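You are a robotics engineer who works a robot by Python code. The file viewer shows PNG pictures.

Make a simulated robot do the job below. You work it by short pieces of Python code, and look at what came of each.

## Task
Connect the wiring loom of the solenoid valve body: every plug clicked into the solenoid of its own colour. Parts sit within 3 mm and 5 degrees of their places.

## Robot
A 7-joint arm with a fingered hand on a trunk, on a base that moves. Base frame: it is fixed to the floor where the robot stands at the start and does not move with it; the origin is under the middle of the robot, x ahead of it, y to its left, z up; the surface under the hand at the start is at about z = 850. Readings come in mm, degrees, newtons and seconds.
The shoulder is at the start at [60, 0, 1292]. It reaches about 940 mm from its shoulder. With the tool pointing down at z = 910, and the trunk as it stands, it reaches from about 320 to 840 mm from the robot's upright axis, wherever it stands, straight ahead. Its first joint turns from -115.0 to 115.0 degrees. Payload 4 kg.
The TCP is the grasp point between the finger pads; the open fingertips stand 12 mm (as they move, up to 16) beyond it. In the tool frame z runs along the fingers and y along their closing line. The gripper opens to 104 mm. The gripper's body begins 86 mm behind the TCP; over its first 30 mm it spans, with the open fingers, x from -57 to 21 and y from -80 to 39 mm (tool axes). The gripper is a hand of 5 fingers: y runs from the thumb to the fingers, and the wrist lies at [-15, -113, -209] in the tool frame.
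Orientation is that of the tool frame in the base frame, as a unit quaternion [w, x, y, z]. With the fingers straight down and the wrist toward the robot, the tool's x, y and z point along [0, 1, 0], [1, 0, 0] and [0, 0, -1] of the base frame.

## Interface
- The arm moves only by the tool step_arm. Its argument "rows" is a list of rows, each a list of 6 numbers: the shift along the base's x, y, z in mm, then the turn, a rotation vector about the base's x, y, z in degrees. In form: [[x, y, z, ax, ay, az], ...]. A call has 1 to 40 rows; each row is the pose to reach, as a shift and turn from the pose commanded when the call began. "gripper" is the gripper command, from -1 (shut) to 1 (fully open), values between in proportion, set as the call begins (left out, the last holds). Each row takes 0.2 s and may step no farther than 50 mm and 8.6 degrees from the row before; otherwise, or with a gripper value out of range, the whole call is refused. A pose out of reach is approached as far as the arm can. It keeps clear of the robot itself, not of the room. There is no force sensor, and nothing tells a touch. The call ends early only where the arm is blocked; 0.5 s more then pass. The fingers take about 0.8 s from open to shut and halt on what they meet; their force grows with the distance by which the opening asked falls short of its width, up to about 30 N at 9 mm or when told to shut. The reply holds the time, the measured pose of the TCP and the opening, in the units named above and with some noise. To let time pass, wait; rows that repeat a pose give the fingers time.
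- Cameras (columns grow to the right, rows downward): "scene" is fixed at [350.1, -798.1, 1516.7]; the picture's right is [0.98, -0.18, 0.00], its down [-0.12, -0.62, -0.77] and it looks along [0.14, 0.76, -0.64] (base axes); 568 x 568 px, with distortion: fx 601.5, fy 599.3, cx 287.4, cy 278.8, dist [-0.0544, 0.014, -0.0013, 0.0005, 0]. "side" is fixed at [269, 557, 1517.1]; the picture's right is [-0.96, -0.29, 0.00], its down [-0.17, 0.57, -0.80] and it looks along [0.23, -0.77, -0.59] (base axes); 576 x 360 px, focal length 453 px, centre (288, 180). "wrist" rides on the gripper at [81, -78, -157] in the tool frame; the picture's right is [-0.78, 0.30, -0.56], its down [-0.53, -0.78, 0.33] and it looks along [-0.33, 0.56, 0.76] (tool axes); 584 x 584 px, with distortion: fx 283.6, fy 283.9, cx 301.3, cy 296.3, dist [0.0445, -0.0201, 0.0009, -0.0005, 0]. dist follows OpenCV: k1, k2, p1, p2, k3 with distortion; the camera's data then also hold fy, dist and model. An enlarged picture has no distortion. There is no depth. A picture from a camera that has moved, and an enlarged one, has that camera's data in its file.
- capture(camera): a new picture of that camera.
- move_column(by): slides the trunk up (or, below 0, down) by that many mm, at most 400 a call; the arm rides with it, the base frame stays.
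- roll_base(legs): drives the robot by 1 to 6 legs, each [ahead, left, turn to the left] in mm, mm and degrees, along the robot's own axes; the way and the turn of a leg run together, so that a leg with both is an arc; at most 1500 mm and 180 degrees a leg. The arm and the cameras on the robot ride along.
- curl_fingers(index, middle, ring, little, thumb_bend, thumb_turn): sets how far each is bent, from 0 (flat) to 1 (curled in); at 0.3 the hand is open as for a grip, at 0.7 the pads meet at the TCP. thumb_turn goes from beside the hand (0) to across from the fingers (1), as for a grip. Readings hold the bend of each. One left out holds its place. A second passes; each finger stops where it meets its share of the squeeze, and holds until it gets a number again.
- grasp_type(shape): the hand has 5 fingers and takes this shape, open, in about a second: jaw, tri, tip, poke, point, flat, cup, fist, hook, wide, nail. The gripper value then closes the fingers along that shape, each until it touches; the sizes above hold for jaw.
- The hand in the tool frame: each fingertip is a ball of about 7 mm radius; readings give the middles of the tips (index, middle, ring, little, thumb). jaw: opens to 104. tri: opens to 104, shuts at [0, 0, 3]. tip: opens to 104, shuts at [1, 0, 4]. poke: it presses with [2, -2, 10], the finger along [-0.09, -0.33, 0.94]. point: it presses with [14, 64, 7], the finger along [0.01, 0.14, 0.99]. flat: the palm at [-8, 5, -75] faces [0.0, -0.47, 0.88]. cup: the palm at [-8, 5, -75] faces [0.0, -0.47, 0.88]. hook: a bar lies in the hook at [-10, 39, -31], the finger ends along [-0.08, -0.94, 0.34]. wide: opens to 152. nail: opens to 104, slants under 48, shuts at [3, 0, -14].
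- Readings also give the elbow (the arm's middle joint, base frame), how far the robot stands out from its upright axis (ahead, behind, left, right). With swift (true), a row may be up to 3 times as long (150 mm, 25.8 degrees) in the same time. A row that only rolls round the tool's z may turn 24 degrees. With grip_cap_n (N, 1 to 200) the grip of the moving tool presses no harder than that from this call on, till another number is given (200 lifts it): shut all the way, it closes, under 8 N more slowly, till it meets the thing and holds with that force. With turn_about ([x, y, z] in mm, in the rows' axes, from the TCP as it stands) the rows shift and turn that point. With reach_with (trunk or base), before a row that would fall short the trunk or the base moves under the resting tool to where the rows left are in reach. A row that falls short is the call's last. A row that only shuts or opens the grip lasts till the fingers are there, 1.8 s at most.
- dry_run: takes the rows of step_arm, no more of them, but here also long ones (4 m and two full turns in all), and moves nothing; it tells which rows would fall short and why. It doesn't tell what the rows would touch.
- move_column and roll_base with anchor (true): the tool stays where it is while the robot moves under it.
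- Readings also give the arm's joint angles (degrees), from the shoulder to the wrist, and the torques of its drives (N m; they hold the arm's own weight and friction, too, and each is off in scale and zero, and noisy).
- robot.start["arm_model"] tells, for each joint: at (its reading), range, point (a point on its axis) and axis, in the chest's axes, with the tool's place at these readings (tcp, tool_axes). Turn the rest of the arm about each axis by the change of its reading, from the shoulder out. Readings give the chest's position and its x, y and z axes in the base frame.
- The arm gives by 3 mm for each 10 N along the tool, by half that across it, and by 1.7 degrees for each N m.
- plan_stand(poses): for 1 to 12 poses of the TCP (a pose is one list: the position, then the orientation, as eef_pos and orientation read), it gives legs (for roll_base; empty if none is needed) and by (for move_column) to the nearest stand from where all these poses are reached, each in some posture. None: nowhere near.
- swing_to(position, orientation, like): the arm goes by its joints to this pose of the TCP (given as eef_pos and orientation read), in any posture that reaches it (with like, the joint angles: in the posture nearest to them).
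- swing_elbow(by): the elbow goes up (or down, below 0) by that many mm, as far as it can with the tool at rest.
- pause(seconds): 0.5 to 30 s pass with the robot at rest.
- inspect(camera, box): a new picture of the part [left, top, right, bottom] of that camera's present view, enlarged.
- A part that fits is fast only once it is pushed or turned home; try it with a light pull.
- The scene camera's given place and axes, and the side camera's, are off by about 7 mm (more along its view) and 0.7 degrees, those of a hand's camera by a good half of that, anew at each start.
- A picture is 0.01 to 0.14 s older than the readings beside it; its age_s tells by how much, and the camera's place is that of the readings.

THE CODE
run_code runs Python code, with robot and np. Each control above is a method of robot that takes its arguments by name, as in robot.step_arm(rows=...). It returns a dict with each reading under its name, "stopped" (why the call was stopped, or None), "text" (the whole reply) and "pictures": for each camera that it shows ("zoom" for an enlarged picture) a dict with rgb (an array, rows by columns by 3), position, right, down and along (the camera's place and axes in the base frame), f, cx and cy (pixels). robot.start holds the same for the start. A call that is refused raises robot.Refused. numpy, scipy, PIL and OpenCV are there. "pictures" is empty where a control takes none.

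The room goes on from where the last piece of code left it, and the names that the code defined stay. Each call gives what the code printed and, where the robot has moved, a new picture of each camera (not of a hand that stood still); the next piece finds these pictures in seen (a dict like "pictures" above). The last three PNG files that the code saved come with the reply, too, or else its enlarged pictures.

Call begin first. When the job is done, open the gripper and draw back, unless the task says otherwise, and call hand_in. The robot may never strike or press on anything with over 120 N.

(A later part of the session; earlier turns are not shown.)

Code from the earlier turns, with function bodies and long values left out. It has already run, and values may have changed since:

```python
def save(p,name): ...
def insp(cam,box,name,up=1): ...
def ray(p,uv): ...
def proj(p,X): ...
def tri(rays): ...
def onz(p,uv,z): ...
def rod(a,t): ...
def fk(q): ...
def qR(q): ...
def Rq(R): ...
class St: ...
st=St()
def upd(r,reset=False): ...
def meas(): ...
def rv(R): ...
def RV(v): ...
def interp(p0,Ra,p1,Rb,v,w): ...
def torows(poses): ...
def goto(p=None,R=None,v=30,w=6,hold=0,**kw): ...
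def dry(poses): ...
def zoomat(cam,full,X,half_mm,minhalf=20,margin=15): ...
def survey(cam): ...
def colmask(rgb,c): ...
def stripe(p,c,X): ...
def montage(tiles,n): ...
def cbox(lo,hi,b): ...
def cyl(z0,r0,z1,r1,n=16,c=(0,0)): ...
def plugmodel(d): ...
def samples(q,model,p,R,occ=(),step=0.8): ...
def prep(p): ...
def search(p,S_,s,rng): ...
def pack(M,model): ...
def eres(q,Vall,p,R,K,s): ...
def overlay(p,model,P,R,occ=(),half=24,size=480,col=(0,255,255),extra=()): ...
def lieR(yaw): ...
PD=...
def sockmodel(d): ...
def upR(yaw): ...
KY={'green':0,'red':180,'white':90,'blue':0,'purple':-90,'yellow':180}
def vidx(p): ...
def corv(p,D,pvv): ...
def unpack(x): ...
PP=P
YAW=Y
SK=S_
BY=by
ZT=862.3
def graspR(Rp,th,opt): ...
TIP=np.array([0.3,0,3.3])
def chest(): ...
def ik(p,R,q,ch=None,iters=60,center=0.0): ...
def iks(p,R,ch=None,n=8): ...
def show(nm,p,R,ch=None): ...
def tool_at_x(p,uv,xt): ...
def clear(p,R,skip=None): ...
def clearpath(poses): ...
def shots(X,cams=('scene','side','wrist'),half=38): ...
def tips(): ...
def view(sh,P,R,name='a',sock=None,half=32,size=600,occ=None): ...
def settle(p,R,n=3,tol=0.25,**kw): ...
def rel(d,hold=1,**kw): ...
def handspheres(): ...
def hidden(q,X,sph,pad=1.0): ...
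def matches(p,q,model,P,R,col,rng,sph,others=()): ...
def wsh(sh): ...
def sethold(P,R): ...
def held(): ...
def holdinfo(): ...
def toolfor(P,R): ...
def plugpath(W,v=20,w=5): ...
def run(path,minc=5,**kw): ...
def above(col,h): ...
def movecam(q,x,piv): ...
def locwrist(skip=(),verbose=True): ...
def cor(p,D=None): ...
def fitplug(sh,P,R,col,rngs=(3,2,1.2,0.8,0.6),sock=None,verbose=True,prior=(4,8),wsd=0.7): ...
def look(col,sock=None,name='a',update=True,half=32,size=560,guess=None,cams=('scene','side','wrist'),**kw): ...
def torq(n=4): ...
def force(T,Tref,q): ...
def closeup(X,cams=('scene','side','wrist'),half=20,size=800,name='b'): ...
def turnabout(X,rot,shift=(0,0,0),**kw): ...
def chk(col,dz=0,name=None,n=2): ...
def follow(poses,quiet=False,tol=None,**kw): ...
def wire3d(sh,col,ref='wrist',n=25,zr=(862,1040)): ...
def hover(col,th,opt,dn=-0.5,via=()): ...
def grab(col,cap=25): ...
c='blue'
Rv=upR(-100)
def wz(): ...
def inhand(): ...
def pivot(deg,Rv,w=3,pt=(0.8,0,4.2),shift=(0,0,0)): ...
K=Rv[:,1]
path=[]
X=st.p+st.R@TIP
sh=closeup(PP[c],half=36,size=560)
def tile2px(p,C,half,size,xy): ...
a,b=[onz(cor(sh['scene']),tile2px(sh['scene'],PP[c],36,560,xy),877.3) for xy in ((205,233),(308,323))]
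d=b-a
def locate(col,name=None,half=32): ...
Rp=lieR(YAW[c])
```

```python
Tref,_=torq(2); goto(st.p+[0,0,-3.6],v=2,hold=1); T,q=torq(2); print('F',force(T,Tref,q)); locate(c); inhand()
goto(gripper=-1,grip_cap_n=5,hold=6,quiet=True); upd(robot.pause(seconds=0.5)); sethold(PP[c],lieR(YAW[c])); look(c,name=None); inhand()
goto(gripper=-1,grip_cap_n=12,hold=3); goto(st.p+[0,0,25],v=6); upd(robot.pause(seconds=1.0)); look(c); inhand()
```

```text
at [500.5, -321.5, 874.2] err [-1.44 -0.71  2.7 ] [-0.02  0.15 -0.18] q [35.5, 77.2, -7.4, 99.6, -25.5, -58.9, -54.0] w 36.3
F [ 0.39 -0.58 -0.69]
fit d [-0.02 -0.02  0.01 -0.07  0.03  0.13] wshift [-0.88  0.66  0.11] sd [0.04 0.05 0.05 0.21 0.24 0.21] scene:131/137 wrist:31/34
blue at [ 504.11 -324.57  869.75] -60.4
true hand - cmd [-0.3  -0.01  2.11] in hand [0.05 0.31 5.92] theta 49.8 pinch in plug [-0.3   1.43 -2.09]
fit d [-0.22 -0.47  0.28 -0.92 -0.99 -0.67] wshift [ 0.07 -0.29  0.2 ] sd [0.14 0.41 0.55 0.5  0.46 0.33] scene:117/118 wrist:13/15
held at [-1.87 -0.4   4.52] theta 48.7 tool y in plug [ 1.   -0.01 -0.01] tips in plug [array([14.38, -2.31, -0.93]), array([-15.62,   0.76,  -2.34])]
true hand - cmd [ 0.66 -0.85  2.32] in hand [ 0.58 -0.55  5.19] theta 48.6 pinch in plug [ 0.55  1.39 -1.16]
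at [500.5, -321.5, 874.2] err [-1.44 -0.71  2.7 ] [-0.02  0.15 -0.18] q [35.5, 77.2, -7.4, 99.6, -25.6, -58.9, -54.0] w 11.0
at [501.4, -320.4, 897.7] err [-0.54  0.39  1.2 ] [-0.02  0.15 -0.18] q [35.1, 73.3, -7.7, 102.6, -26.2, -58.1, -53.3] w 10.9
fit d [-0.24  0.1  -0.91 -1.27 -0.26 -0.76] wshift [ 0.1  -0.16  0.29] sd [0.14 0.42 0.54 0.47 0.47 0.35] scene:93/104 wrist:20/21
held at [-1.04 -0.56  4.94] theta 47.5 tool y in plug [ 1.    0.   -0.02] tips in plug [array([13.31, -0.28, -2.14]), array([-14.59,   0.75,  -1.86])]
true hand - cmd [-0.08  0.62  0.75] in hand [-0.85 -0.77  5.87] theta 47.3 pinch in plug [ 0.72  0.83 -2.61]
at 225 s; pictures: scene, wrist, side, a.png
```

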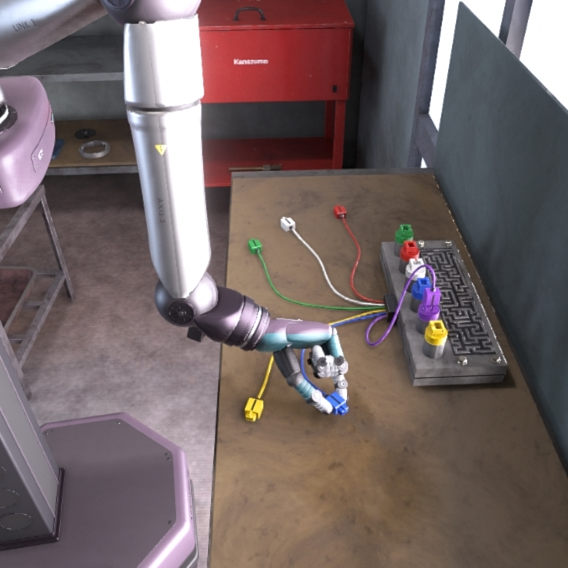

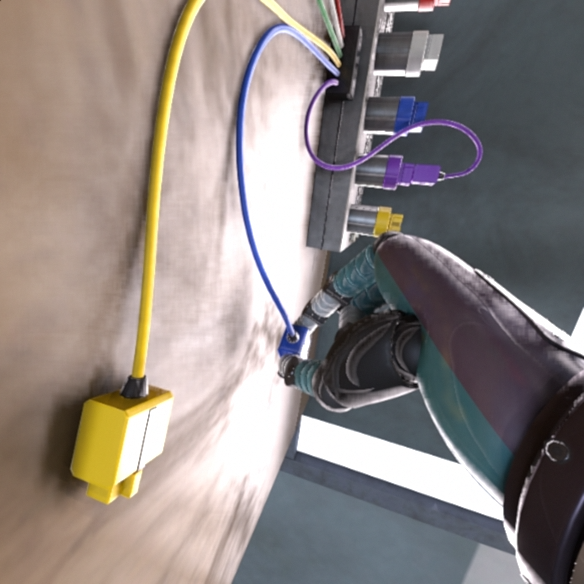

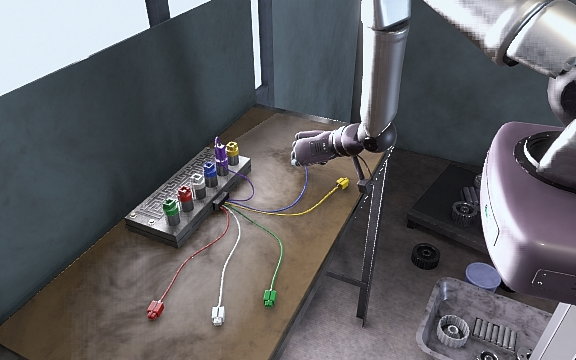

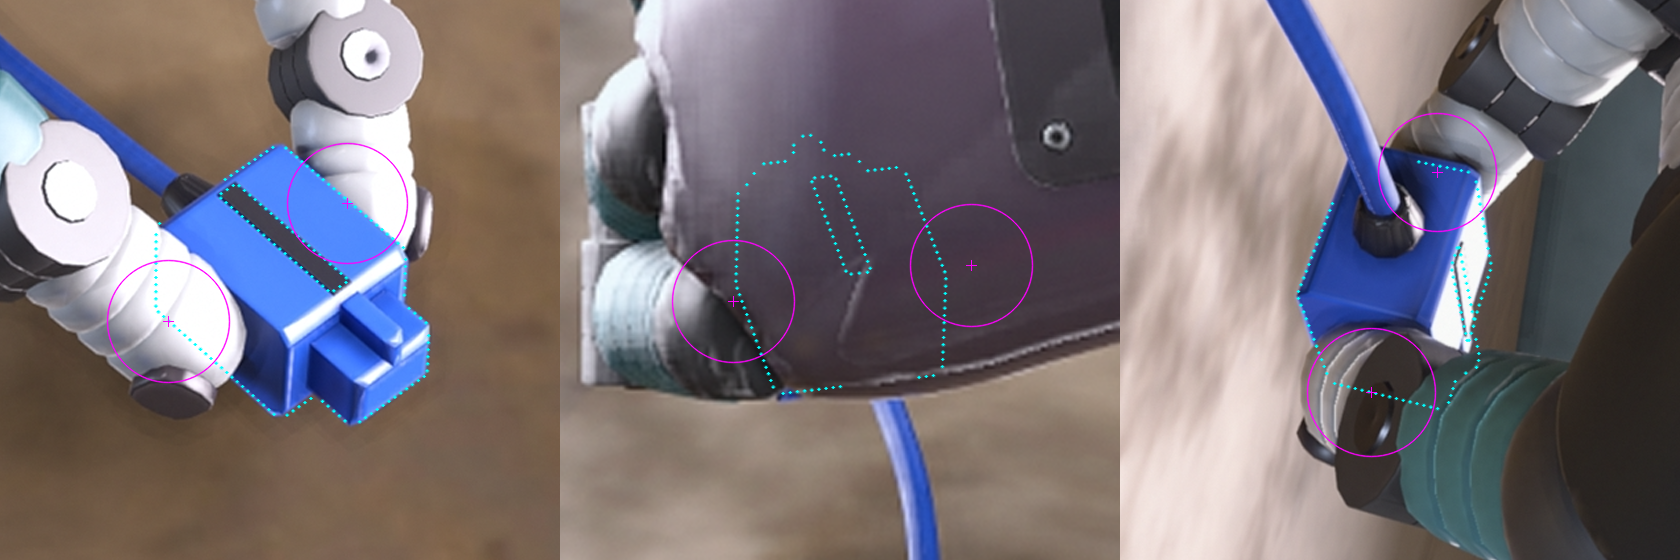

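```python
Rv=upR(-85); Pv=np.array([510,-320,ZT+PD[6]])
P,R=held(); Rm=RV(rv(Rv@R.T)*0.5)@R
run(plugpath([([508,-322,915],Rm),(Pv+[0,0,22],Rv),(Pv+[0,0,4],Rv)],v=8,w=4)); goto(gripper=-1,grip_cap_n=4,hold=3); upd(robot.pause(seconds=1.5)); look(c,name=None,rngs=(4,3,2,1.2,0.8,0.6)); inhand()
Tref,_=torq(2)
follow(plugpath([(Pv+[0,0,-2],Rv)],v=2)); T,q=torq(2); print('F',force(T,Tref,q))
def pl(name='a'):
    look(c,update=False,name=name,guess=(st.P,st.Rp),prior=(4,15),rngs=(4,3,2,1.2,0.8,0.6)); inhand(); print('plug off',Rv.T@(st.P-Pv),'rot',rv(Rv.T@st.Rp))
st.P,st.Rp=Pv,Rv; pl(None)
follow(pivot(25,Rv,shift=Rv[:,1]*0.5+[0,0,-0.3])); upd(robot.pause(seconds=1)); pl()
```

```text
{'table': (20.5, 'lPIP'), 'wall': (215.8, 'lMCP'), 'body': (62.5, 'iDIP'), 'sock': (107.6, 'iPIP')}
at [512.1, -322.8, 889.8] err [ 1.43 -0.27  0.43] [-0.02 -0.03 -0.22] q [51.1, 91.1, -8.0, 44.9, -113.6, -74.9, 100.0] w 10.9
at [512.2, -322.7, 889.8] err [ 1.53 -0.17  0.43] [-0.02 -0.03 -0.22] q [51.1, 91.1, -7.9, 45.0, -113.6, -74.8, 99.9] w 11.9
fit d [ 1.87  1.15  2.45  1.3  -0.93  0.75] wshift [ 1.8  -0.25  0.44] sd [0.16 0.56 0.42 0.3  0.18 0.39] side:51/66 wrist:41/51
held at [1.32 1.46 3.84] theta 48.7 tool y in plug [ 1.    0.01 -0.01] tips in plug [array([12.54,  0.38,  1.52]), array([-17.09,   1.58,   0.04])]
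true hand - cmd [2.43 0.73 1.02] in hand [ 0.3  -1.06  4.19] theta 48.9 pinch in plug [ 1.05  0.54 -0.6 ]
at [508.5, -323.6, 883.2] err [-0.29  0.02  2.18] [ 0.23 -0.26 -0.05] q [51.5, 89.7, -6.6, 46.8, -115.3, -72.8, 100.0] w 10.9
F [-0.4   0.62  5.05]
fit d [-0.01  0.03  0.23 -0.49 -0.05 -0.05] wshift [ 0.17 -0.28 -0.25] sd [0.16 0.55 0.41 0.26 0.18 0.4 ] side:45/69 wrist:44/51
true hand - cmd [2.81 0.2  2.72] in hand [ 1.03 -1.39  4.21] theta 48.1 pinch in plug [ 1.37  1.11 -0.13]
plug off [-0.01 -0.03 -0.23] rot [-0.49  0.01  0.05]
at [509.5, -322.2, 884.3] err [0.79 0.5  2.4 ] [ 0.1   0.04 -0.21] q [46.5, 74.6, -5.7, 72.7, -107.0, -46.3, 74.1] w 11.7
fit d [-0.29 -0.91 -0.07  0.47  0.13  0.17] wshift [-0.07 -0.13 -0.78] sd [0.19 0.65 0.47 0.25 0.21 0.25] side:48/68 wrist:53/55
true hand - cmd [ 2.01 -0.12  1.48] in hand [ 1.3  -0.89  2.68] theta 73.4 pinch in plug [0.89 0.77 0.96]
plug off [-0.37  0.85 -0.15] rot [-0.01 -0.08 -0.13]
at 241 s; pictures: scene, wrist, side, a.png
```

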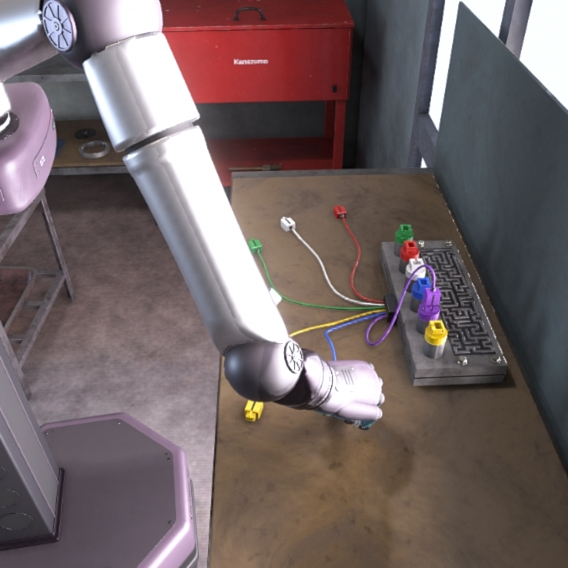

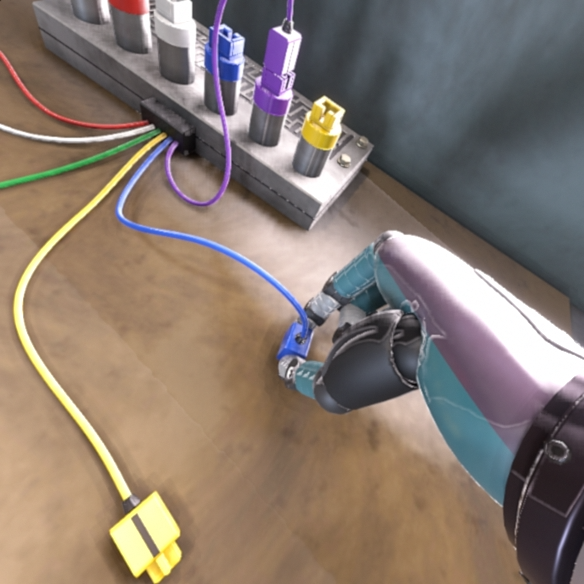

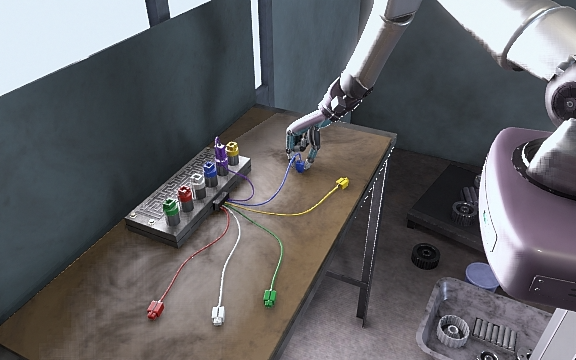

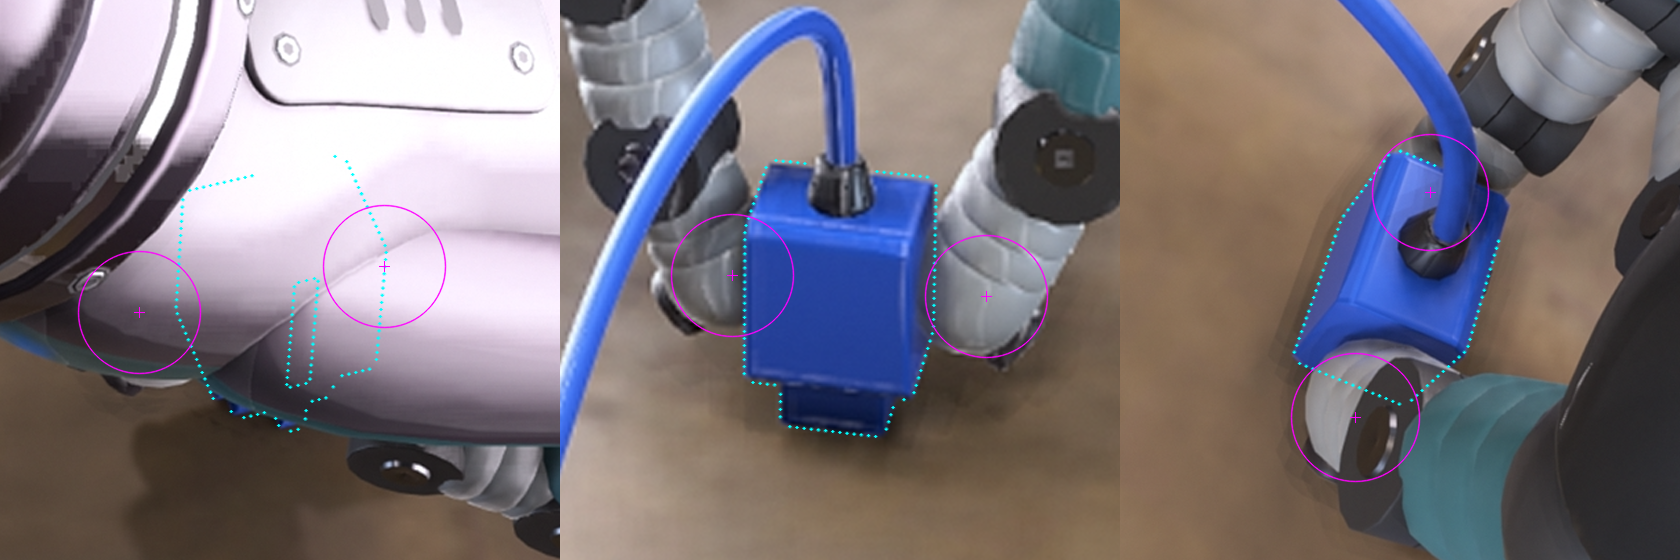

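```python
for k in range(3):
    follow(pivot(15,Rv,shift=Rv[:,1]*0.7+[0,0,-0.5])); upd(robot.pause(seconds=1)); pl()
    if rv(Rv.T@st.Rp)[0]<-8: break
```

```text
at [509.1, -322.8, 883.7] err [ 0.42 -0.45  1.92] [ 0.29 -0.09 -0.2 ] q [47.7, 69.1, 1.7, 84.2, -94.1, -28.3, 49.5] w 9.9
fit d [-0.79  0.4   0.25 -3.23 -0.75 -0.53] wshift [-0.08  0.52 -0.35] sd [0.03 0.08 0.05 0.3  0.16 0.28] scene:20/23 side:69/79 wrist:41/45
true hand - cmd [0.76 0.98 1.96] in hand [ 0.87 -0.47  2.34] theta 85.1 pinch in plug [0.48 0.48 1.1 ]
plug off [-1.12  0.38 -0.4 ] rot [-3.29  0.39  0.41]
at [509.7, -321.6, 884.4] err [1.06 0.34 3.03] [ 0.25  0.17 -0.2 ] q [42.2, 66.9, 0.2, 92.9, -51.3, -24.0, 3.4] w 10.7
fit d [ 0.16 -0.81  0.05  2.09  0.5  -0.2 ] wshift [-0.89 -0.19 -0.22] sd [0.03 0.05 0.05 0.21 0.14 0.23] scene:61/70 side:44/49 wrist:31/33
true hand - cmd [0.99 0.93 1.26] in hand [ 0.04 -0.59  1.17] theta 102.3 pinch in plug [0.61 0.22 2.23]
plug off [-1.03  1.2  -0.46] rot [-1.17  0.06  0.61]
at [509.5, -319.7, 883.5] err [0.89 1.84 2.84] [ 0.31  0.13 -0.04] q [24.2, 69.4, -15.2, 98.7, -20.1, -36.5, -16.5] w 10.8
fit d [-0.19  0.37  0.26 -4.06 -0.42 -0.46] wshift [ 0.32 -0.25 -0.72] sd [0.02 0.05 0.05 0.22 0.12 0.23] scene:74/92 side:30/58 wrist:34/37
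true hand - cmd [1.6  0.43 0.86] in hand [ 0.16 -1.28 -0.35] theta 113.4 pinch in plug [1.35 1.33 3.48]
plug off [-1.18  0.82 -0.72] rot [-5.25  0.15  1.06]
at 248 s; pictures: scene, wrist, side, a.png
```

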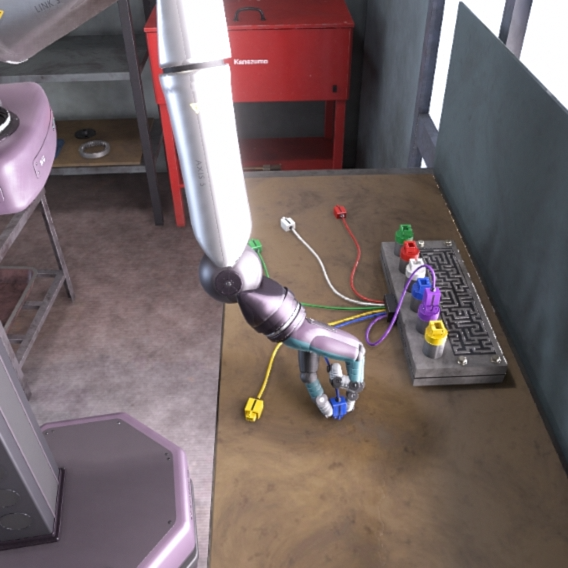

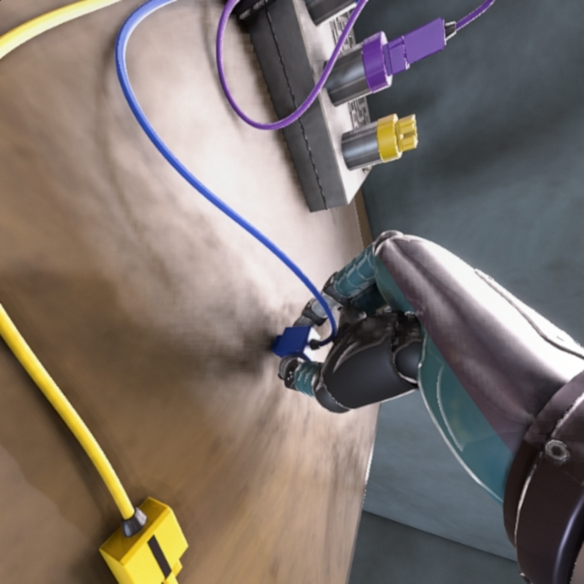

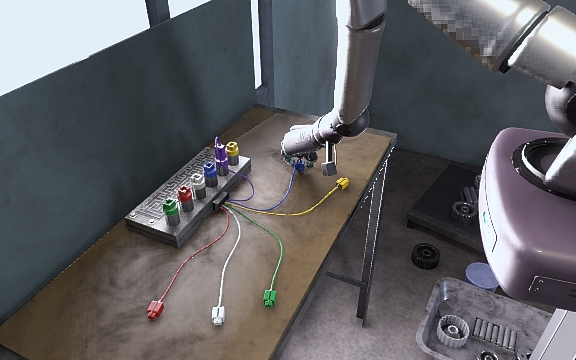

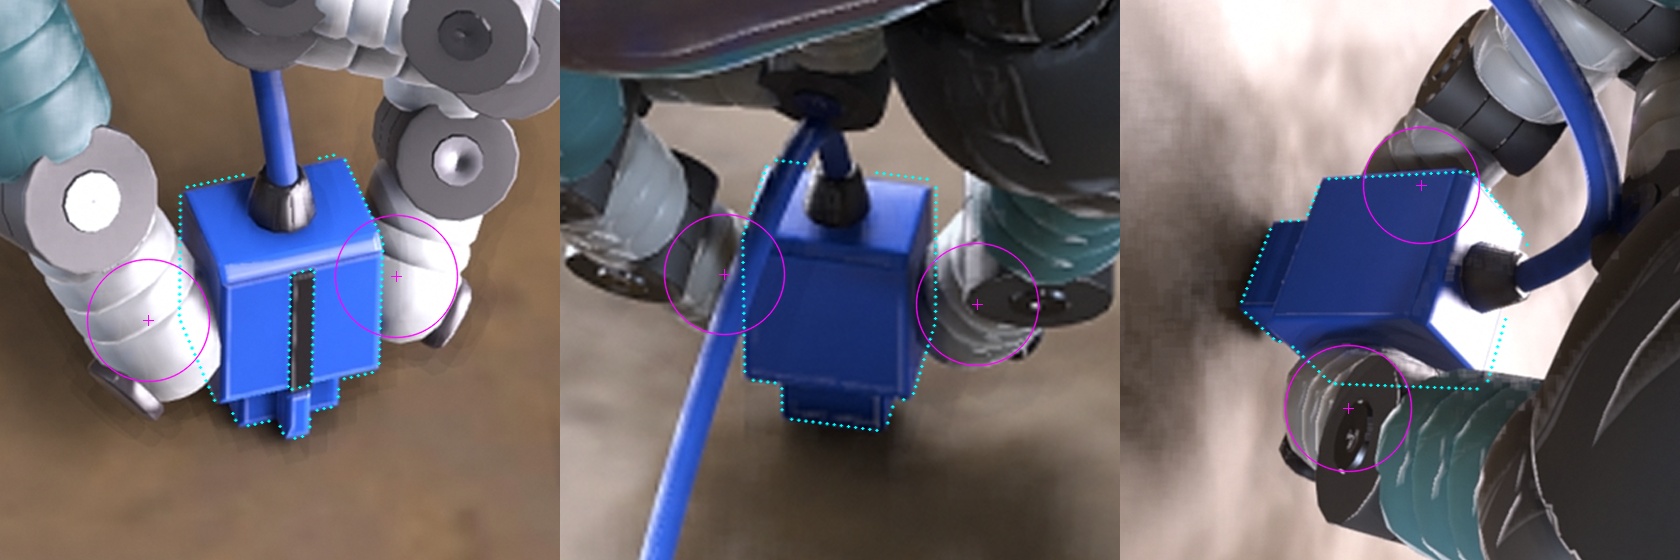

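```python
goto(st.p+[0,0,1.0],gripper=-1,grip_cap_n=10,hold=2); goto(gripper=-1,grip_cap_n=20,hold=3)
sethold(st.P-[0,0,0.5],st.Rp); goto(st.p+[0,0,25],v=6); upd(robot.pause(seconds=1.5)); look(c,rngs=(4,3,2,1.2,0.8,0.6),prior=(4,15)); inhand()
Rs=upR(KY[c]+BY); P,R=held()
Rm=upR(-50)
W_=[([520,-290,960],Rm),([570,-230,1030],Rs),(SK[c]+[-20,15,100],Rs),(SK[c]+[12,15,85],Rs),(SK[c]+[12,10,45],Rs),above(c,15)]
path=plugpath(W_,v=15,w=4); print(clearpath(path)); print(dry(path[::3]+[path[-1]]))
```

```text
at [509.5, -320.1, 883.4] err [0.89 1.44 1.74] [0.05 0.06 0.06] q [24.0, 69.4, -15.3, 98.7, -19.9, -36.5, -16.7] w 11.7
at [509.5, -319.6, 883.3] err [0.89 1.94 1.64] [0.05 0.06 0.06] q [24.0, 69.4, -15.3, 98.8, -19.8, -36.7, -16.6] w 9.9
at [509.7, -321.9, 907.5] err [ 1.09 -0.36  0.84] [0.05 0.06 0.06] q [24.1, 65.4, -15.3, 100.9, -21.6, -34.9, -15.9] w 9.8
fit d [ 1.37 -1.46  0.49 -6.86  6.36 11.31] wshift [0.88 0.37 0.5 ] sd [0.05 0.08 0.05 0.35 0.19 0.4 ] scene:63/79 side:28/42 wrist:26/26
held at [-0.87  1.58  0.44] theta 107.4 tool y in plug [ 0.98  0.19 -0.1 ] tips in plug [array([11.19,  0.74,  3.34]), array([-16.7 ,  -0.6 ,   3.59])]
true hand - cmd [ 1.95 -0.07  0.14] in hand [-0.61 -0.36  0.42] theta 107.3 pinch in plug [0.67 0.1  3.07]
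{'table': (53.3, 'iDIP'), 'wall': (81.4, 'lPIP'), 'body': (64.4, 'iDIP'), 'sock': (10.7, 'tIP')}
every row is in reach
fingertips at the last pose, as now bent (base frame): [[678.0, -160.0, 982.0], [664.0, -177.0, 1042.0], [676.0, -185.0, 1053.0], [685.0, -190.0, 1062.0], [674.0, -187.0, 981.0]]
at 253 s; pictures: scene, wrist, side, a.png
```

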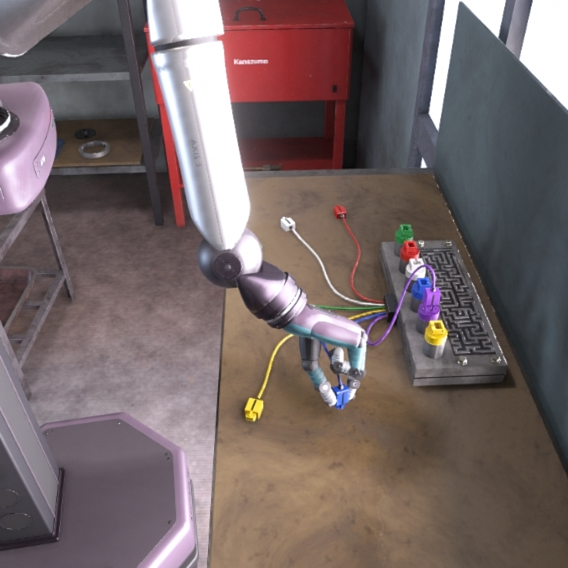

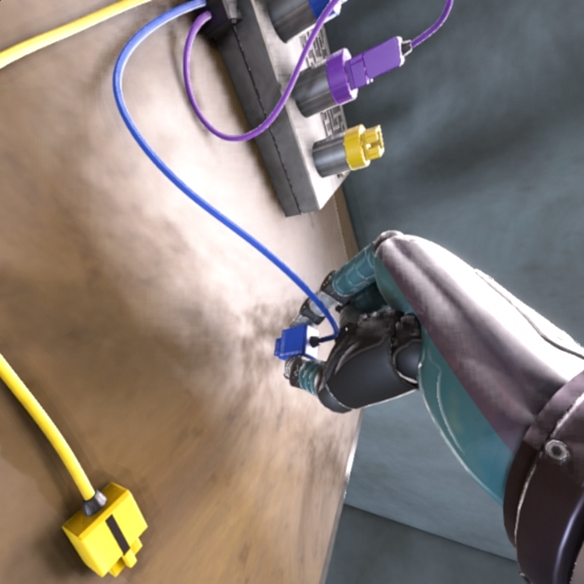

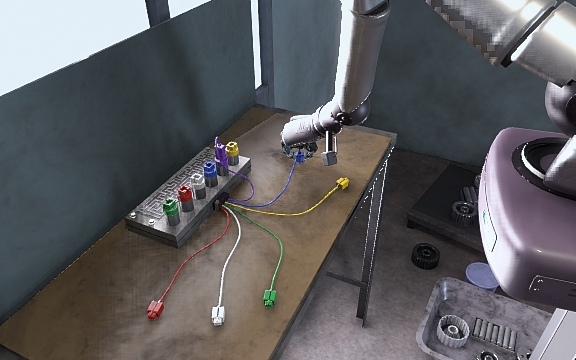

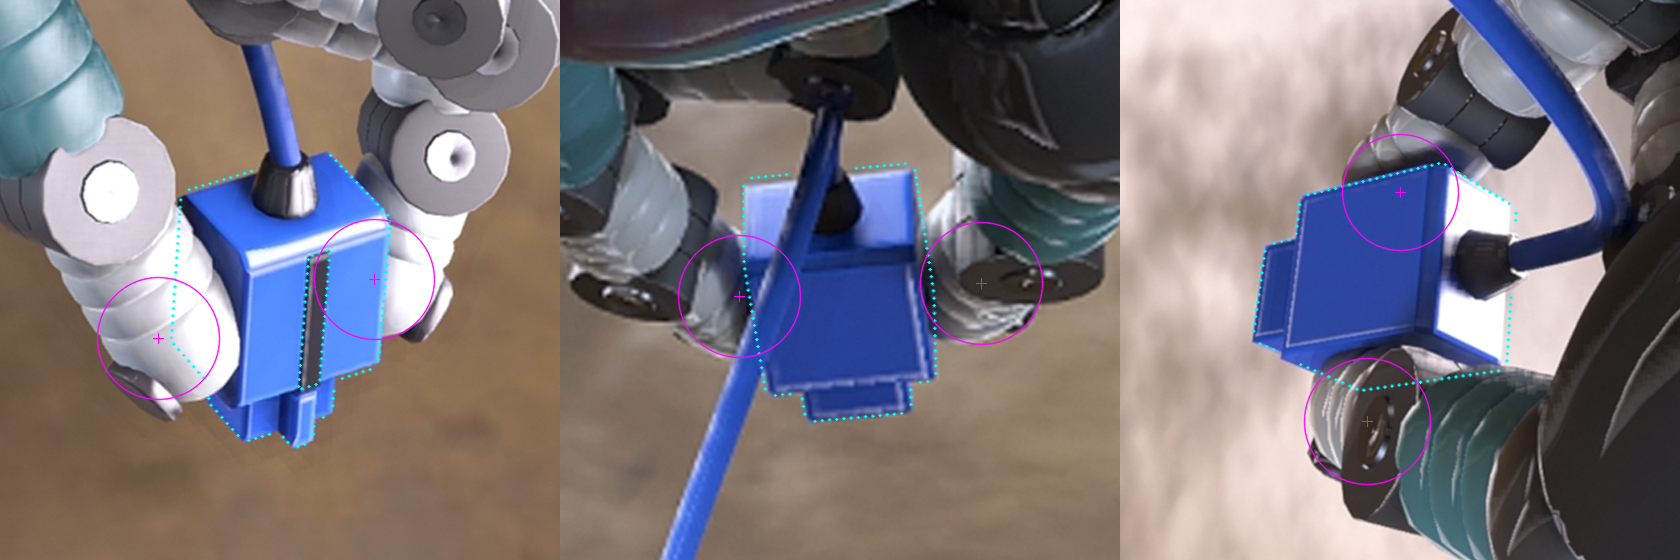

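```python
upd(robot.pause(seconds=3)); look(c,name=None); inhand()
W_=[([520,-290,960],Rm),([570,-230,1035],Rs),(SK[c]+[-20,20,100],Rs),(SK[c]+[12,18,85],Rs),(SK[c]+[12,12,45],Rs)]
run(plugpath(W_,v=15,w=4)); upd(robot.pause(seconds=2)); look(c,sock=c,rngs=(4,3,2,1.2,0.8,0.6),prior=(4,15),half=42); inhand()
```

```text
fit d [ 0.09  0.39 -0.03 -1.45  0.24 -0.71] wshift [0.92 0.47 0.49] sd [0.05 0.07 0.06 0.36 0.16 0.39] scene:64/74 side:32/41 wrist:26/26
held at [-0.53  1.7   0.28] theta 106.2 tool y in plug [ 0.98  0.18 -0.11] tips in plug [array([11.06,  0.87,  3.28]), array([-16.84,  -0.12,   3.87])]
true hand - cmd [1.99 0.03 0.12] in hand [-0.36 -0.28  0.29] theta 106.0 pinch in plug [0.59 0.29 3.12]
{'table': (52.3, 'iDIP'), 'wall': (80.1, 'lPIP'), 'body': (64.2, 'iDIP'), 'sock': (24.1, 'tIP')}
at [688.0, -161.6, 996.4] err [ 0.74 -1.06  0.95] [ 0.12  0.3  -0.14] q [24.7, 70.2, -4.5, 56.9, -120.1, -60.8, 44.1] w 10.0
wrist loc [ 0.96  0.31 -0.39  0.02 -0.03  0.08] sd [0.14 0.05 0.05] green:108/110 white:96/97 red:114/115 yellow:87/92 purple:60/67
fit d [ 0.91 -1.82  0.    0.72 -0.76  2.05] wshift [-0.03  0.02 -0.01] sd [0.07 0.14 0.11 0.32 0.25 0.51] scene:13/14 side:20/31 wrist:27/34
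held at [-1.98  0.29  0.51] theta 105.6 tool y in plug [ 0.97  0.22 -0.1 ] tips in plug [array([12.68,  0.12,  3.46]), array([-14.08,  -0.54,   3.23])]
NOSE in socket frame (lat,key,depth) [ 12.26  11.46 -26.29] rot [-0.64  0.83 -2.05]
true hand - cmd [2.09 0.45 0.  ] in hand [-0.26 -0.81 -0.09] theta 105.5 pinch in plug [1.05 0.59 3.42]
at 267 s; pictures: scene, wrist, side, a.png
```

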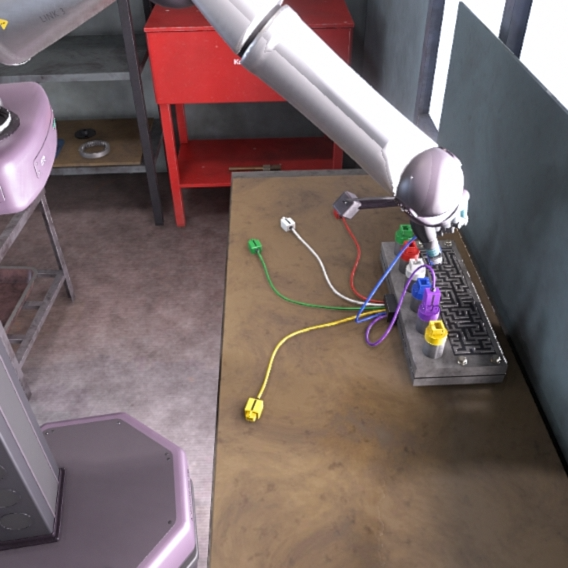

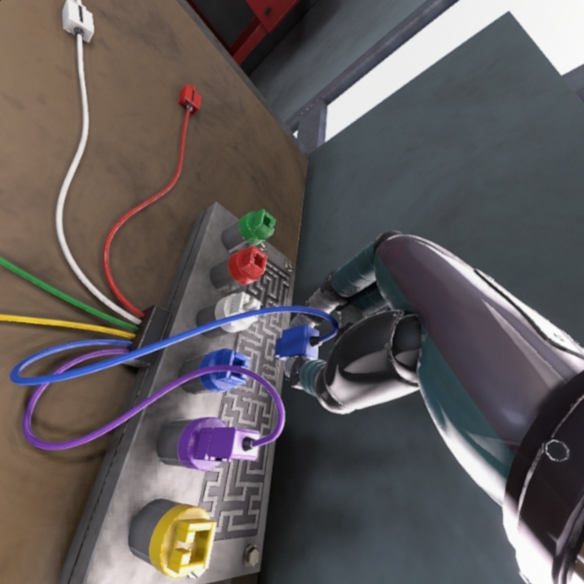

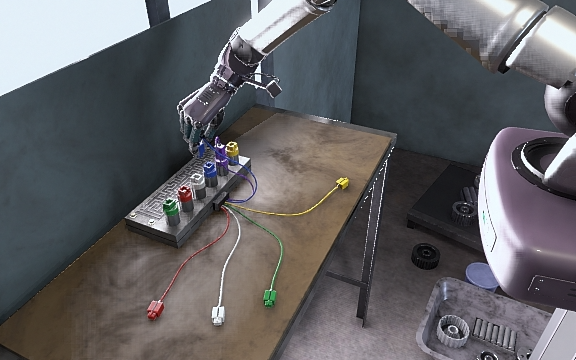

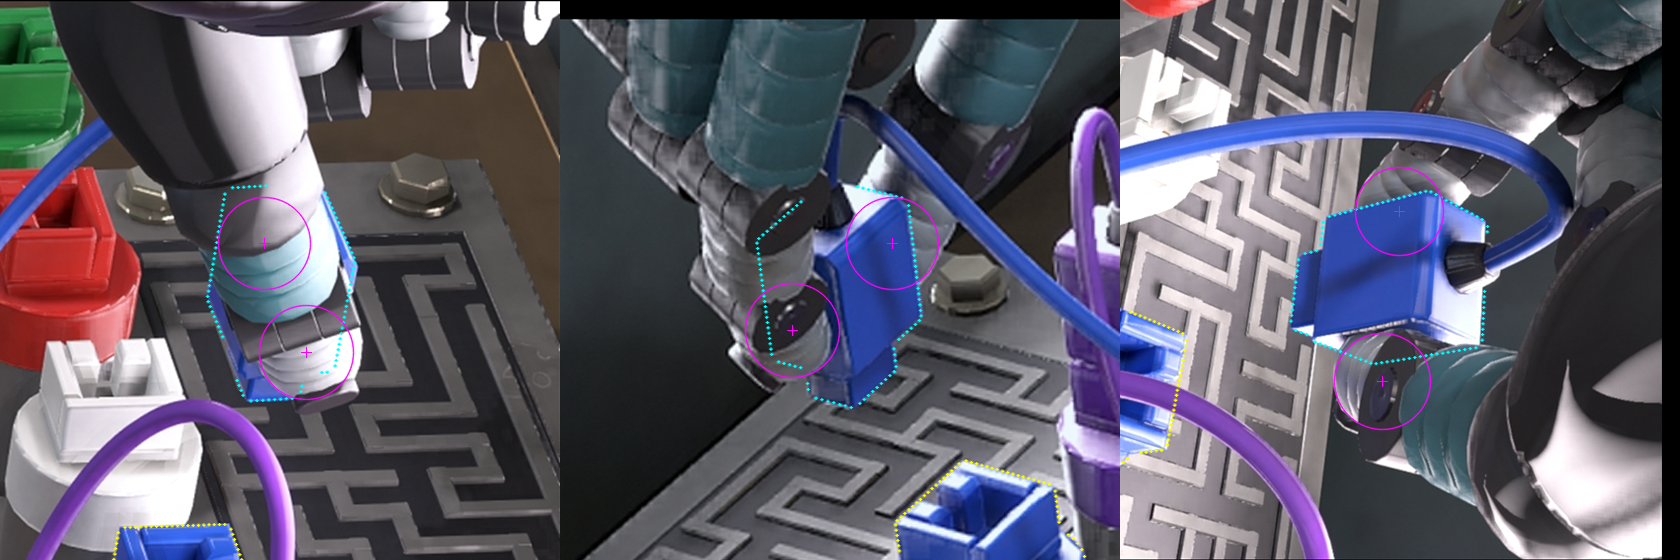

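```python
print(clear(*toolfor(*above(c,-7.5))))
run(plugpath([(above(c,7)[0]+[10,8,0],Rs),above(c,5)],v=4,w=2),minc=0); upd(robot.pause(seconds=1.5)); look(c,sock=c,half=36); inhand()
```

```text
{'table': (103.8, 'tIP'), 'wall': (90.7, 'lPIP'), 'body': (66.1, 'tIP'), 'sock': (-2.7, 'tIP')}
{'table': (116.3, 'tIP'), 'wall': (80.5, 'lPIP'), 'body': (78.6, 'tIP'), 'sock': (2.9, 'tIP')}
at [675.7, -169.6, 975.2] err [1.34 1.04 1.01] [-0.15 -0.24  0.12] q [25.4, 70.8, -4.9, 59.5, -118.8, -58.3, 41.6] w 10.0
wrist loc [ 1.38 -1.1  -0.03 -0.02 -0.02  0.04] sd [0.1  0.04 0.06] green:104/107 white:91/100 red:107/108 yellow:70/74 purple:59/69
fit d [-0.09  0.12  0.58  0.12 -0.99  0.69] wshift [-0.13 -0.03 -0.1 ] sd [0.07 0.14 0.14 0.34 0.32 0.46] scene:15/19 side:14/17 wrist:21/21
held at [-2.    0.43 -0.08] theta 104.7 tool y in plug [ 0.97  0.23 -0.09] tips in plug [array([12.55,  0.31,  4.11]), array([-14.2 ,  -0.66,   3.73])]
NOSE in socket frame (lat,key,depth) [ 0.2   0.2  -5.59] rot [-0.96  0.26 -0.69]
true hand - cmd [1.85 0.53 0.29] in hand [-0.46 -0.76 -0.3 ] theta 104.7 pinch in plug [1.03 0.4  3.69]
at 275 s; pictures: scene, wrist, side, a.png
```

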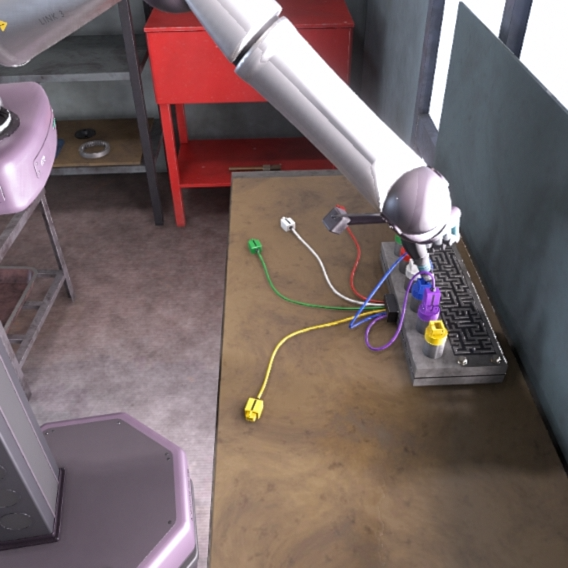

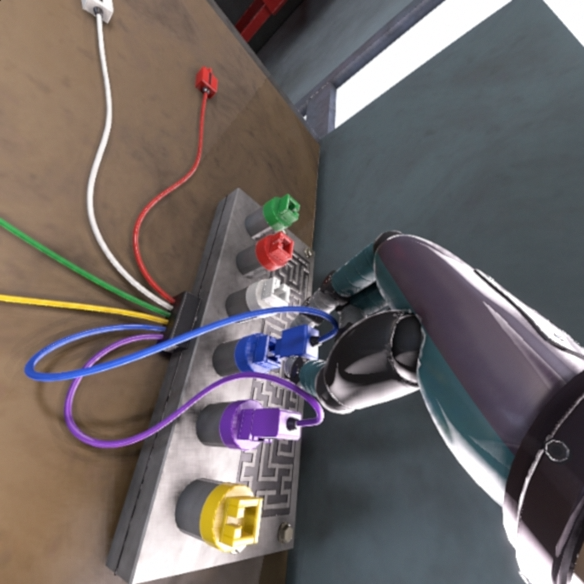

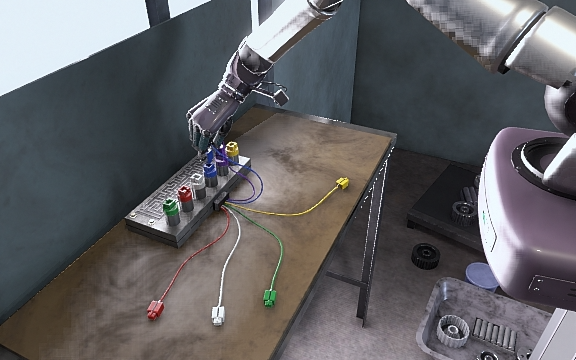

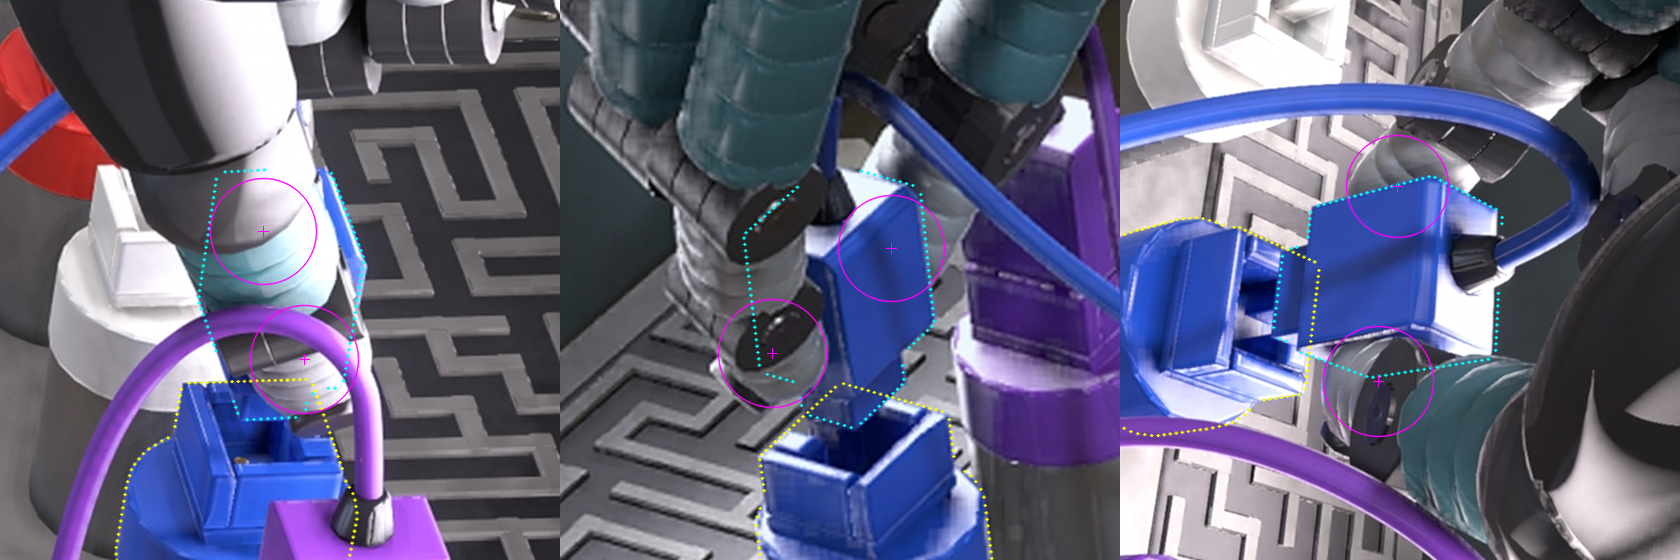

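```python
Tref,_=torq(3); st.tol=16
follow(plugpath([above(c,-3.5)],v=2)); st.P,st.Rp=above(c,-2); chk(c,name='a')
```

```text
at [674.4, -170.7, 969.2] err [-0.05  0.05  4.06] [ 0.31 -0.1  -0.07] q [25.8, 71.8, -3.9, 58.5, -120.1, -57.7, 43.6] w 10.0
F [-0.47  0.57  5.12] in socket [ 0.5  -0.55 -5.12]
wrist loc [-0.58  0.23 -0.53  0.02 -0.04  0.08] sd [0.08 0.04 0.05] green:102/104 white:87/89 red:104/105 yellow:67/73 purple:49/59
fit d [ 0.86  0.44  0.41 -0.18 -2.55  0.81] wshift [-0.03 -0.02 -0.04] sd [0.14 0.21 0.19 1.51 0.7  0.77] scene:16/18 side:9/10 wrist:18/18
NOSE in socket frame (lat,key,depth) [0.64 1.62 1.58] rot [-2.55  0.21 -0.81]
at 281 s; pictures: scene, wrist, side, a.png
```

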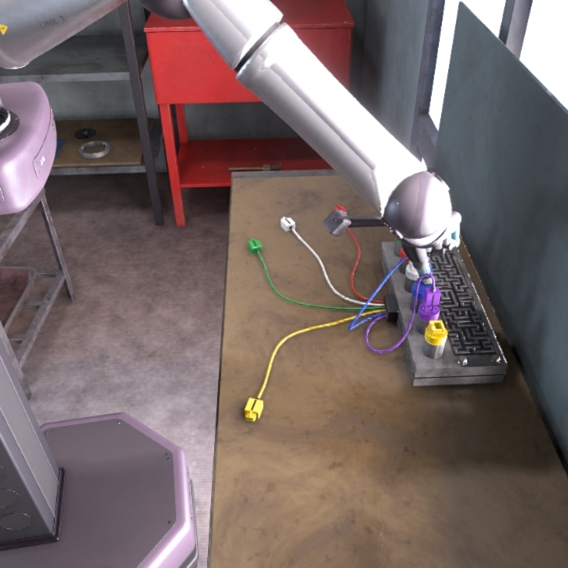

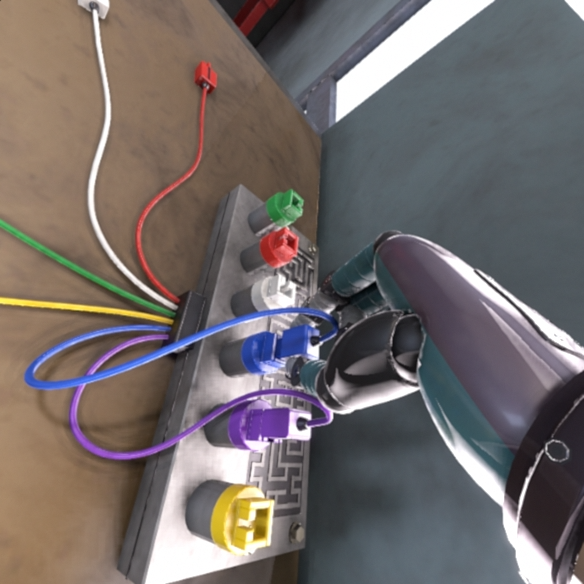

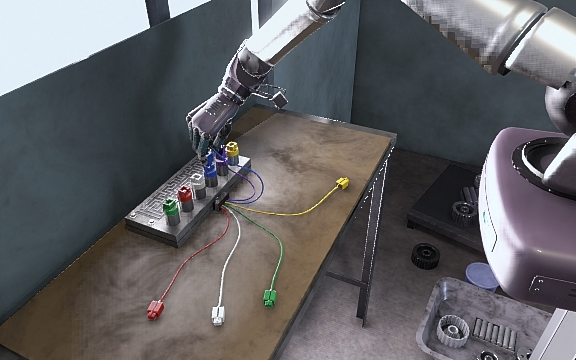

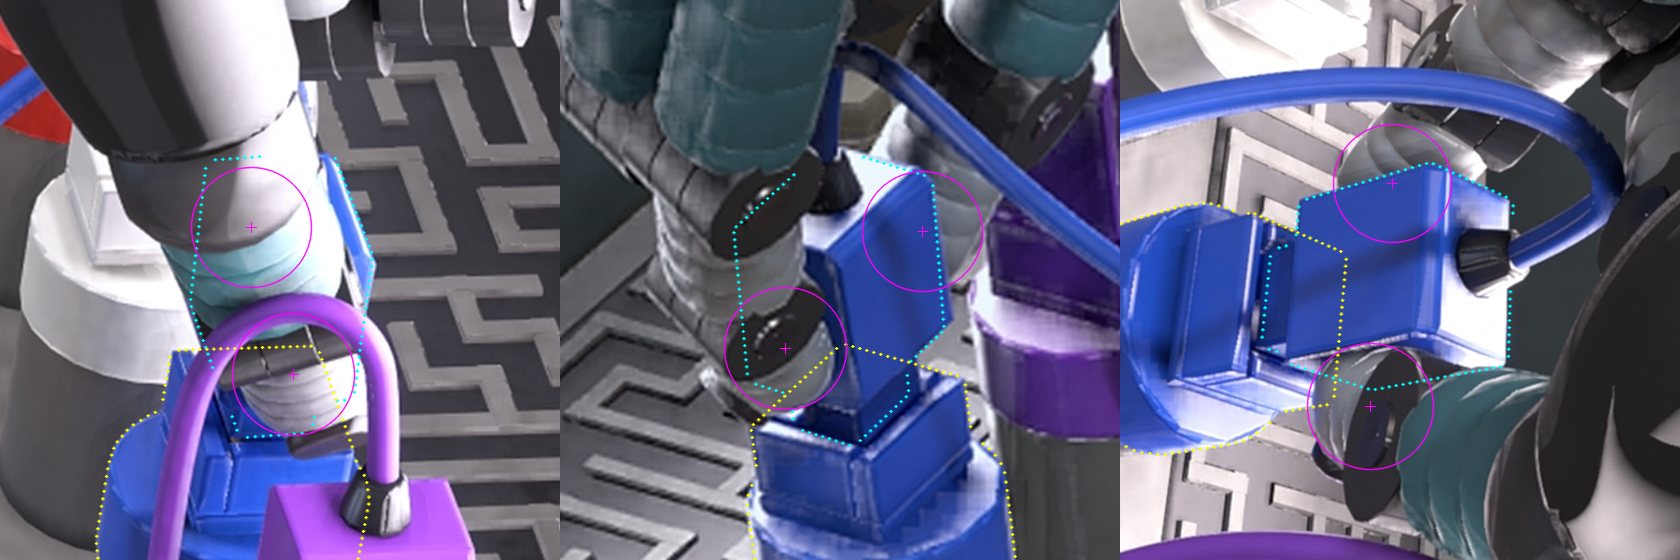

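```python
sh=closeup(SK[c]+[0,0,4],cams=('side','wrist'),half=18)
```

```text
at 281 s; pictures: b.png
```

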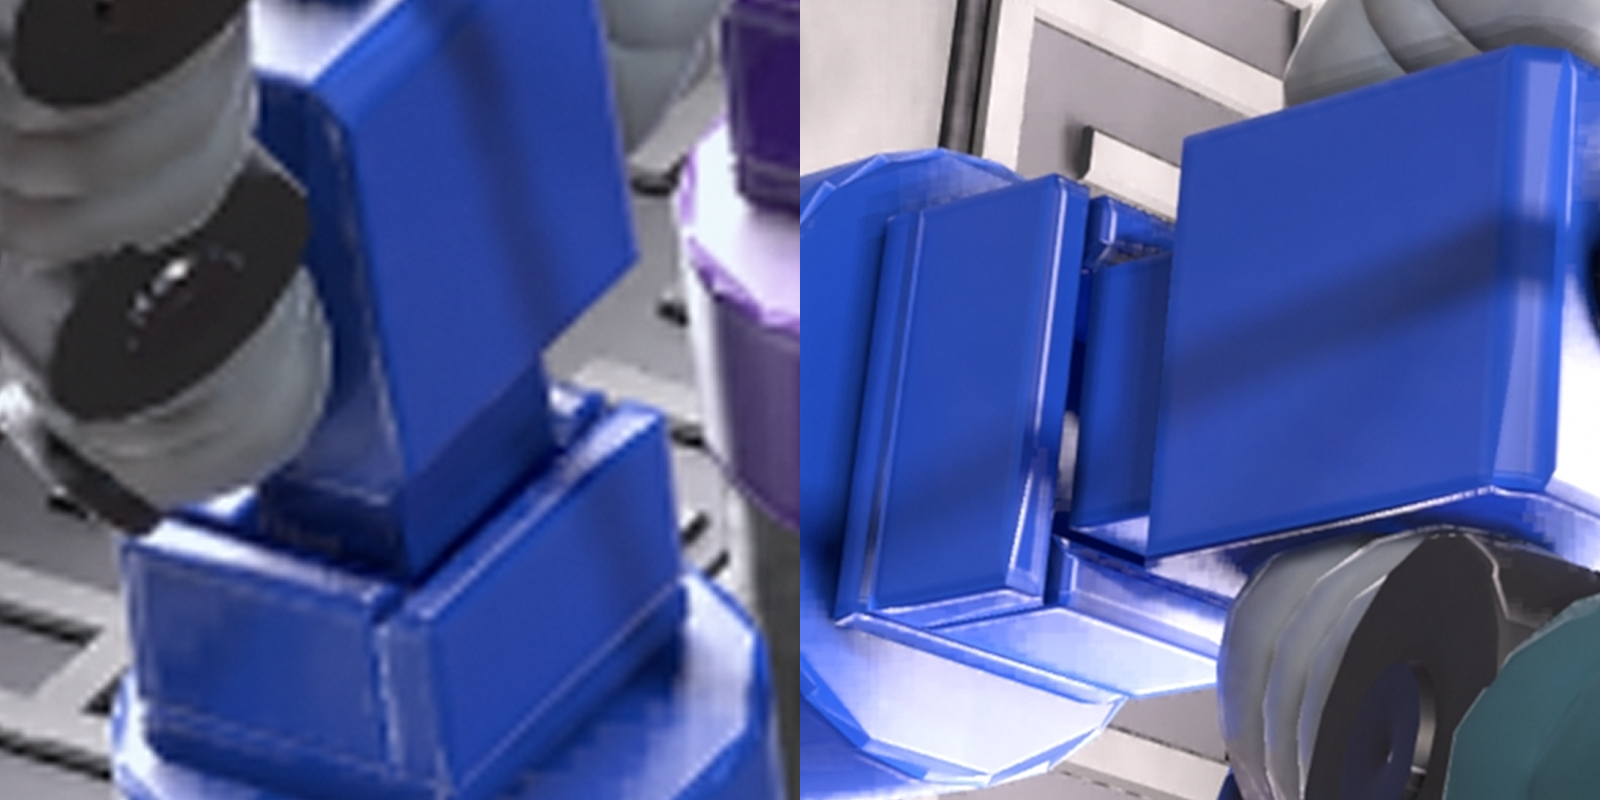

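```python
goto(st.p+[0,0,4.5],v=2,hold=1); upd(robot.pause(seconds=1)); look(c,sock=c,name=None); inhand()
follow(plugpath([(above(c,0.5)[0]-Rs[:,1]*0.3,Rs)],v=2)); upd(robot.pause(seconds=1)); look(c,sock=c,name=None)
sh=closeup(SK[c]+[0,0,4],cams=('side','wrist'),half=18)
```

```text
at [675.7, -169.5, 970.4] err [1.25 1.25 0.76] [ 0.31 -0.1  -0.07] q [25.7, 71.4, -4.1, 58.7, -120.2, -57.8, 43.8] w 9.9
wrist loc [ 0.72 -1.03 -0.87 -0.01 -0.1  -0.03] sd [0.09 0.04 0.05] green:104/107 white:82/91 red:106/106 yellow:72/75 purple:52/67
fit d [ 0.12  0.17  0.41  0.02 -0.1  -0.02] wshift [-0.09  0.01 -0.06] sd [0.08 0.14 0.15 0.54 0.39 0.5 ] scene:15/16 side:9/13 wrist:20/21
held at [-2.14  0.67 -0.44] theta 104.6 tool y in plug [ 0.97  0.23 -0.09] tips in plug [array([12.36,  0.2 ,  4.52]), array([-14.38,  -0.76,   4.13])]
NOSE in socket frame (lat,key,depth) [ 0.2   0.13 -1.41] rot [-0.1   0.03  0.02]
true hand - cmd [1.97 0.65 0.47] in hand [-0.52 -0.71 -0.48] theta 104.6 pinch in plug [1.02 0.37 3.88]
at [675.3, -169.3, 970.0] err [1.27 1.57 1.27] [-0.16 -0.1   0.1 ] q [25.5, 71.2, -4.3, 59.0, -120.3, -57.5, 43.7] w 9.9
wrist loc [ 0.48  0.54 -0.43  0.02 -0.09  0.01] sd [0.09 0.04 0.05] green:104/107 white:91/95 red:103/103 yellow:68/71 purple:54/68
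fit d [ 0.21  0.23  0.   -3.59 -2.37 -0.29] wshift [-0.12  0.07 -0.06] sd [0.09 0.15 0.15 0.76 0.38 0.59] scene:15/15 side:15/16 wrist:9/12
held at [-2.24  0.96 -0.39] theta 101.7 tool y in plug [ 0.96  0.23 -0.13] tips in plug [array([12.34, -0.24,  3.83]), array([-14.4 ,  -1.09,   4.89])]
NOSE in socket frame (lat,key,depth) [-0.79  0.81 -0.55] rot [-2.88 -3.19  0.29]
at 285 s; pictures: scene, wrist, side, b.png
```

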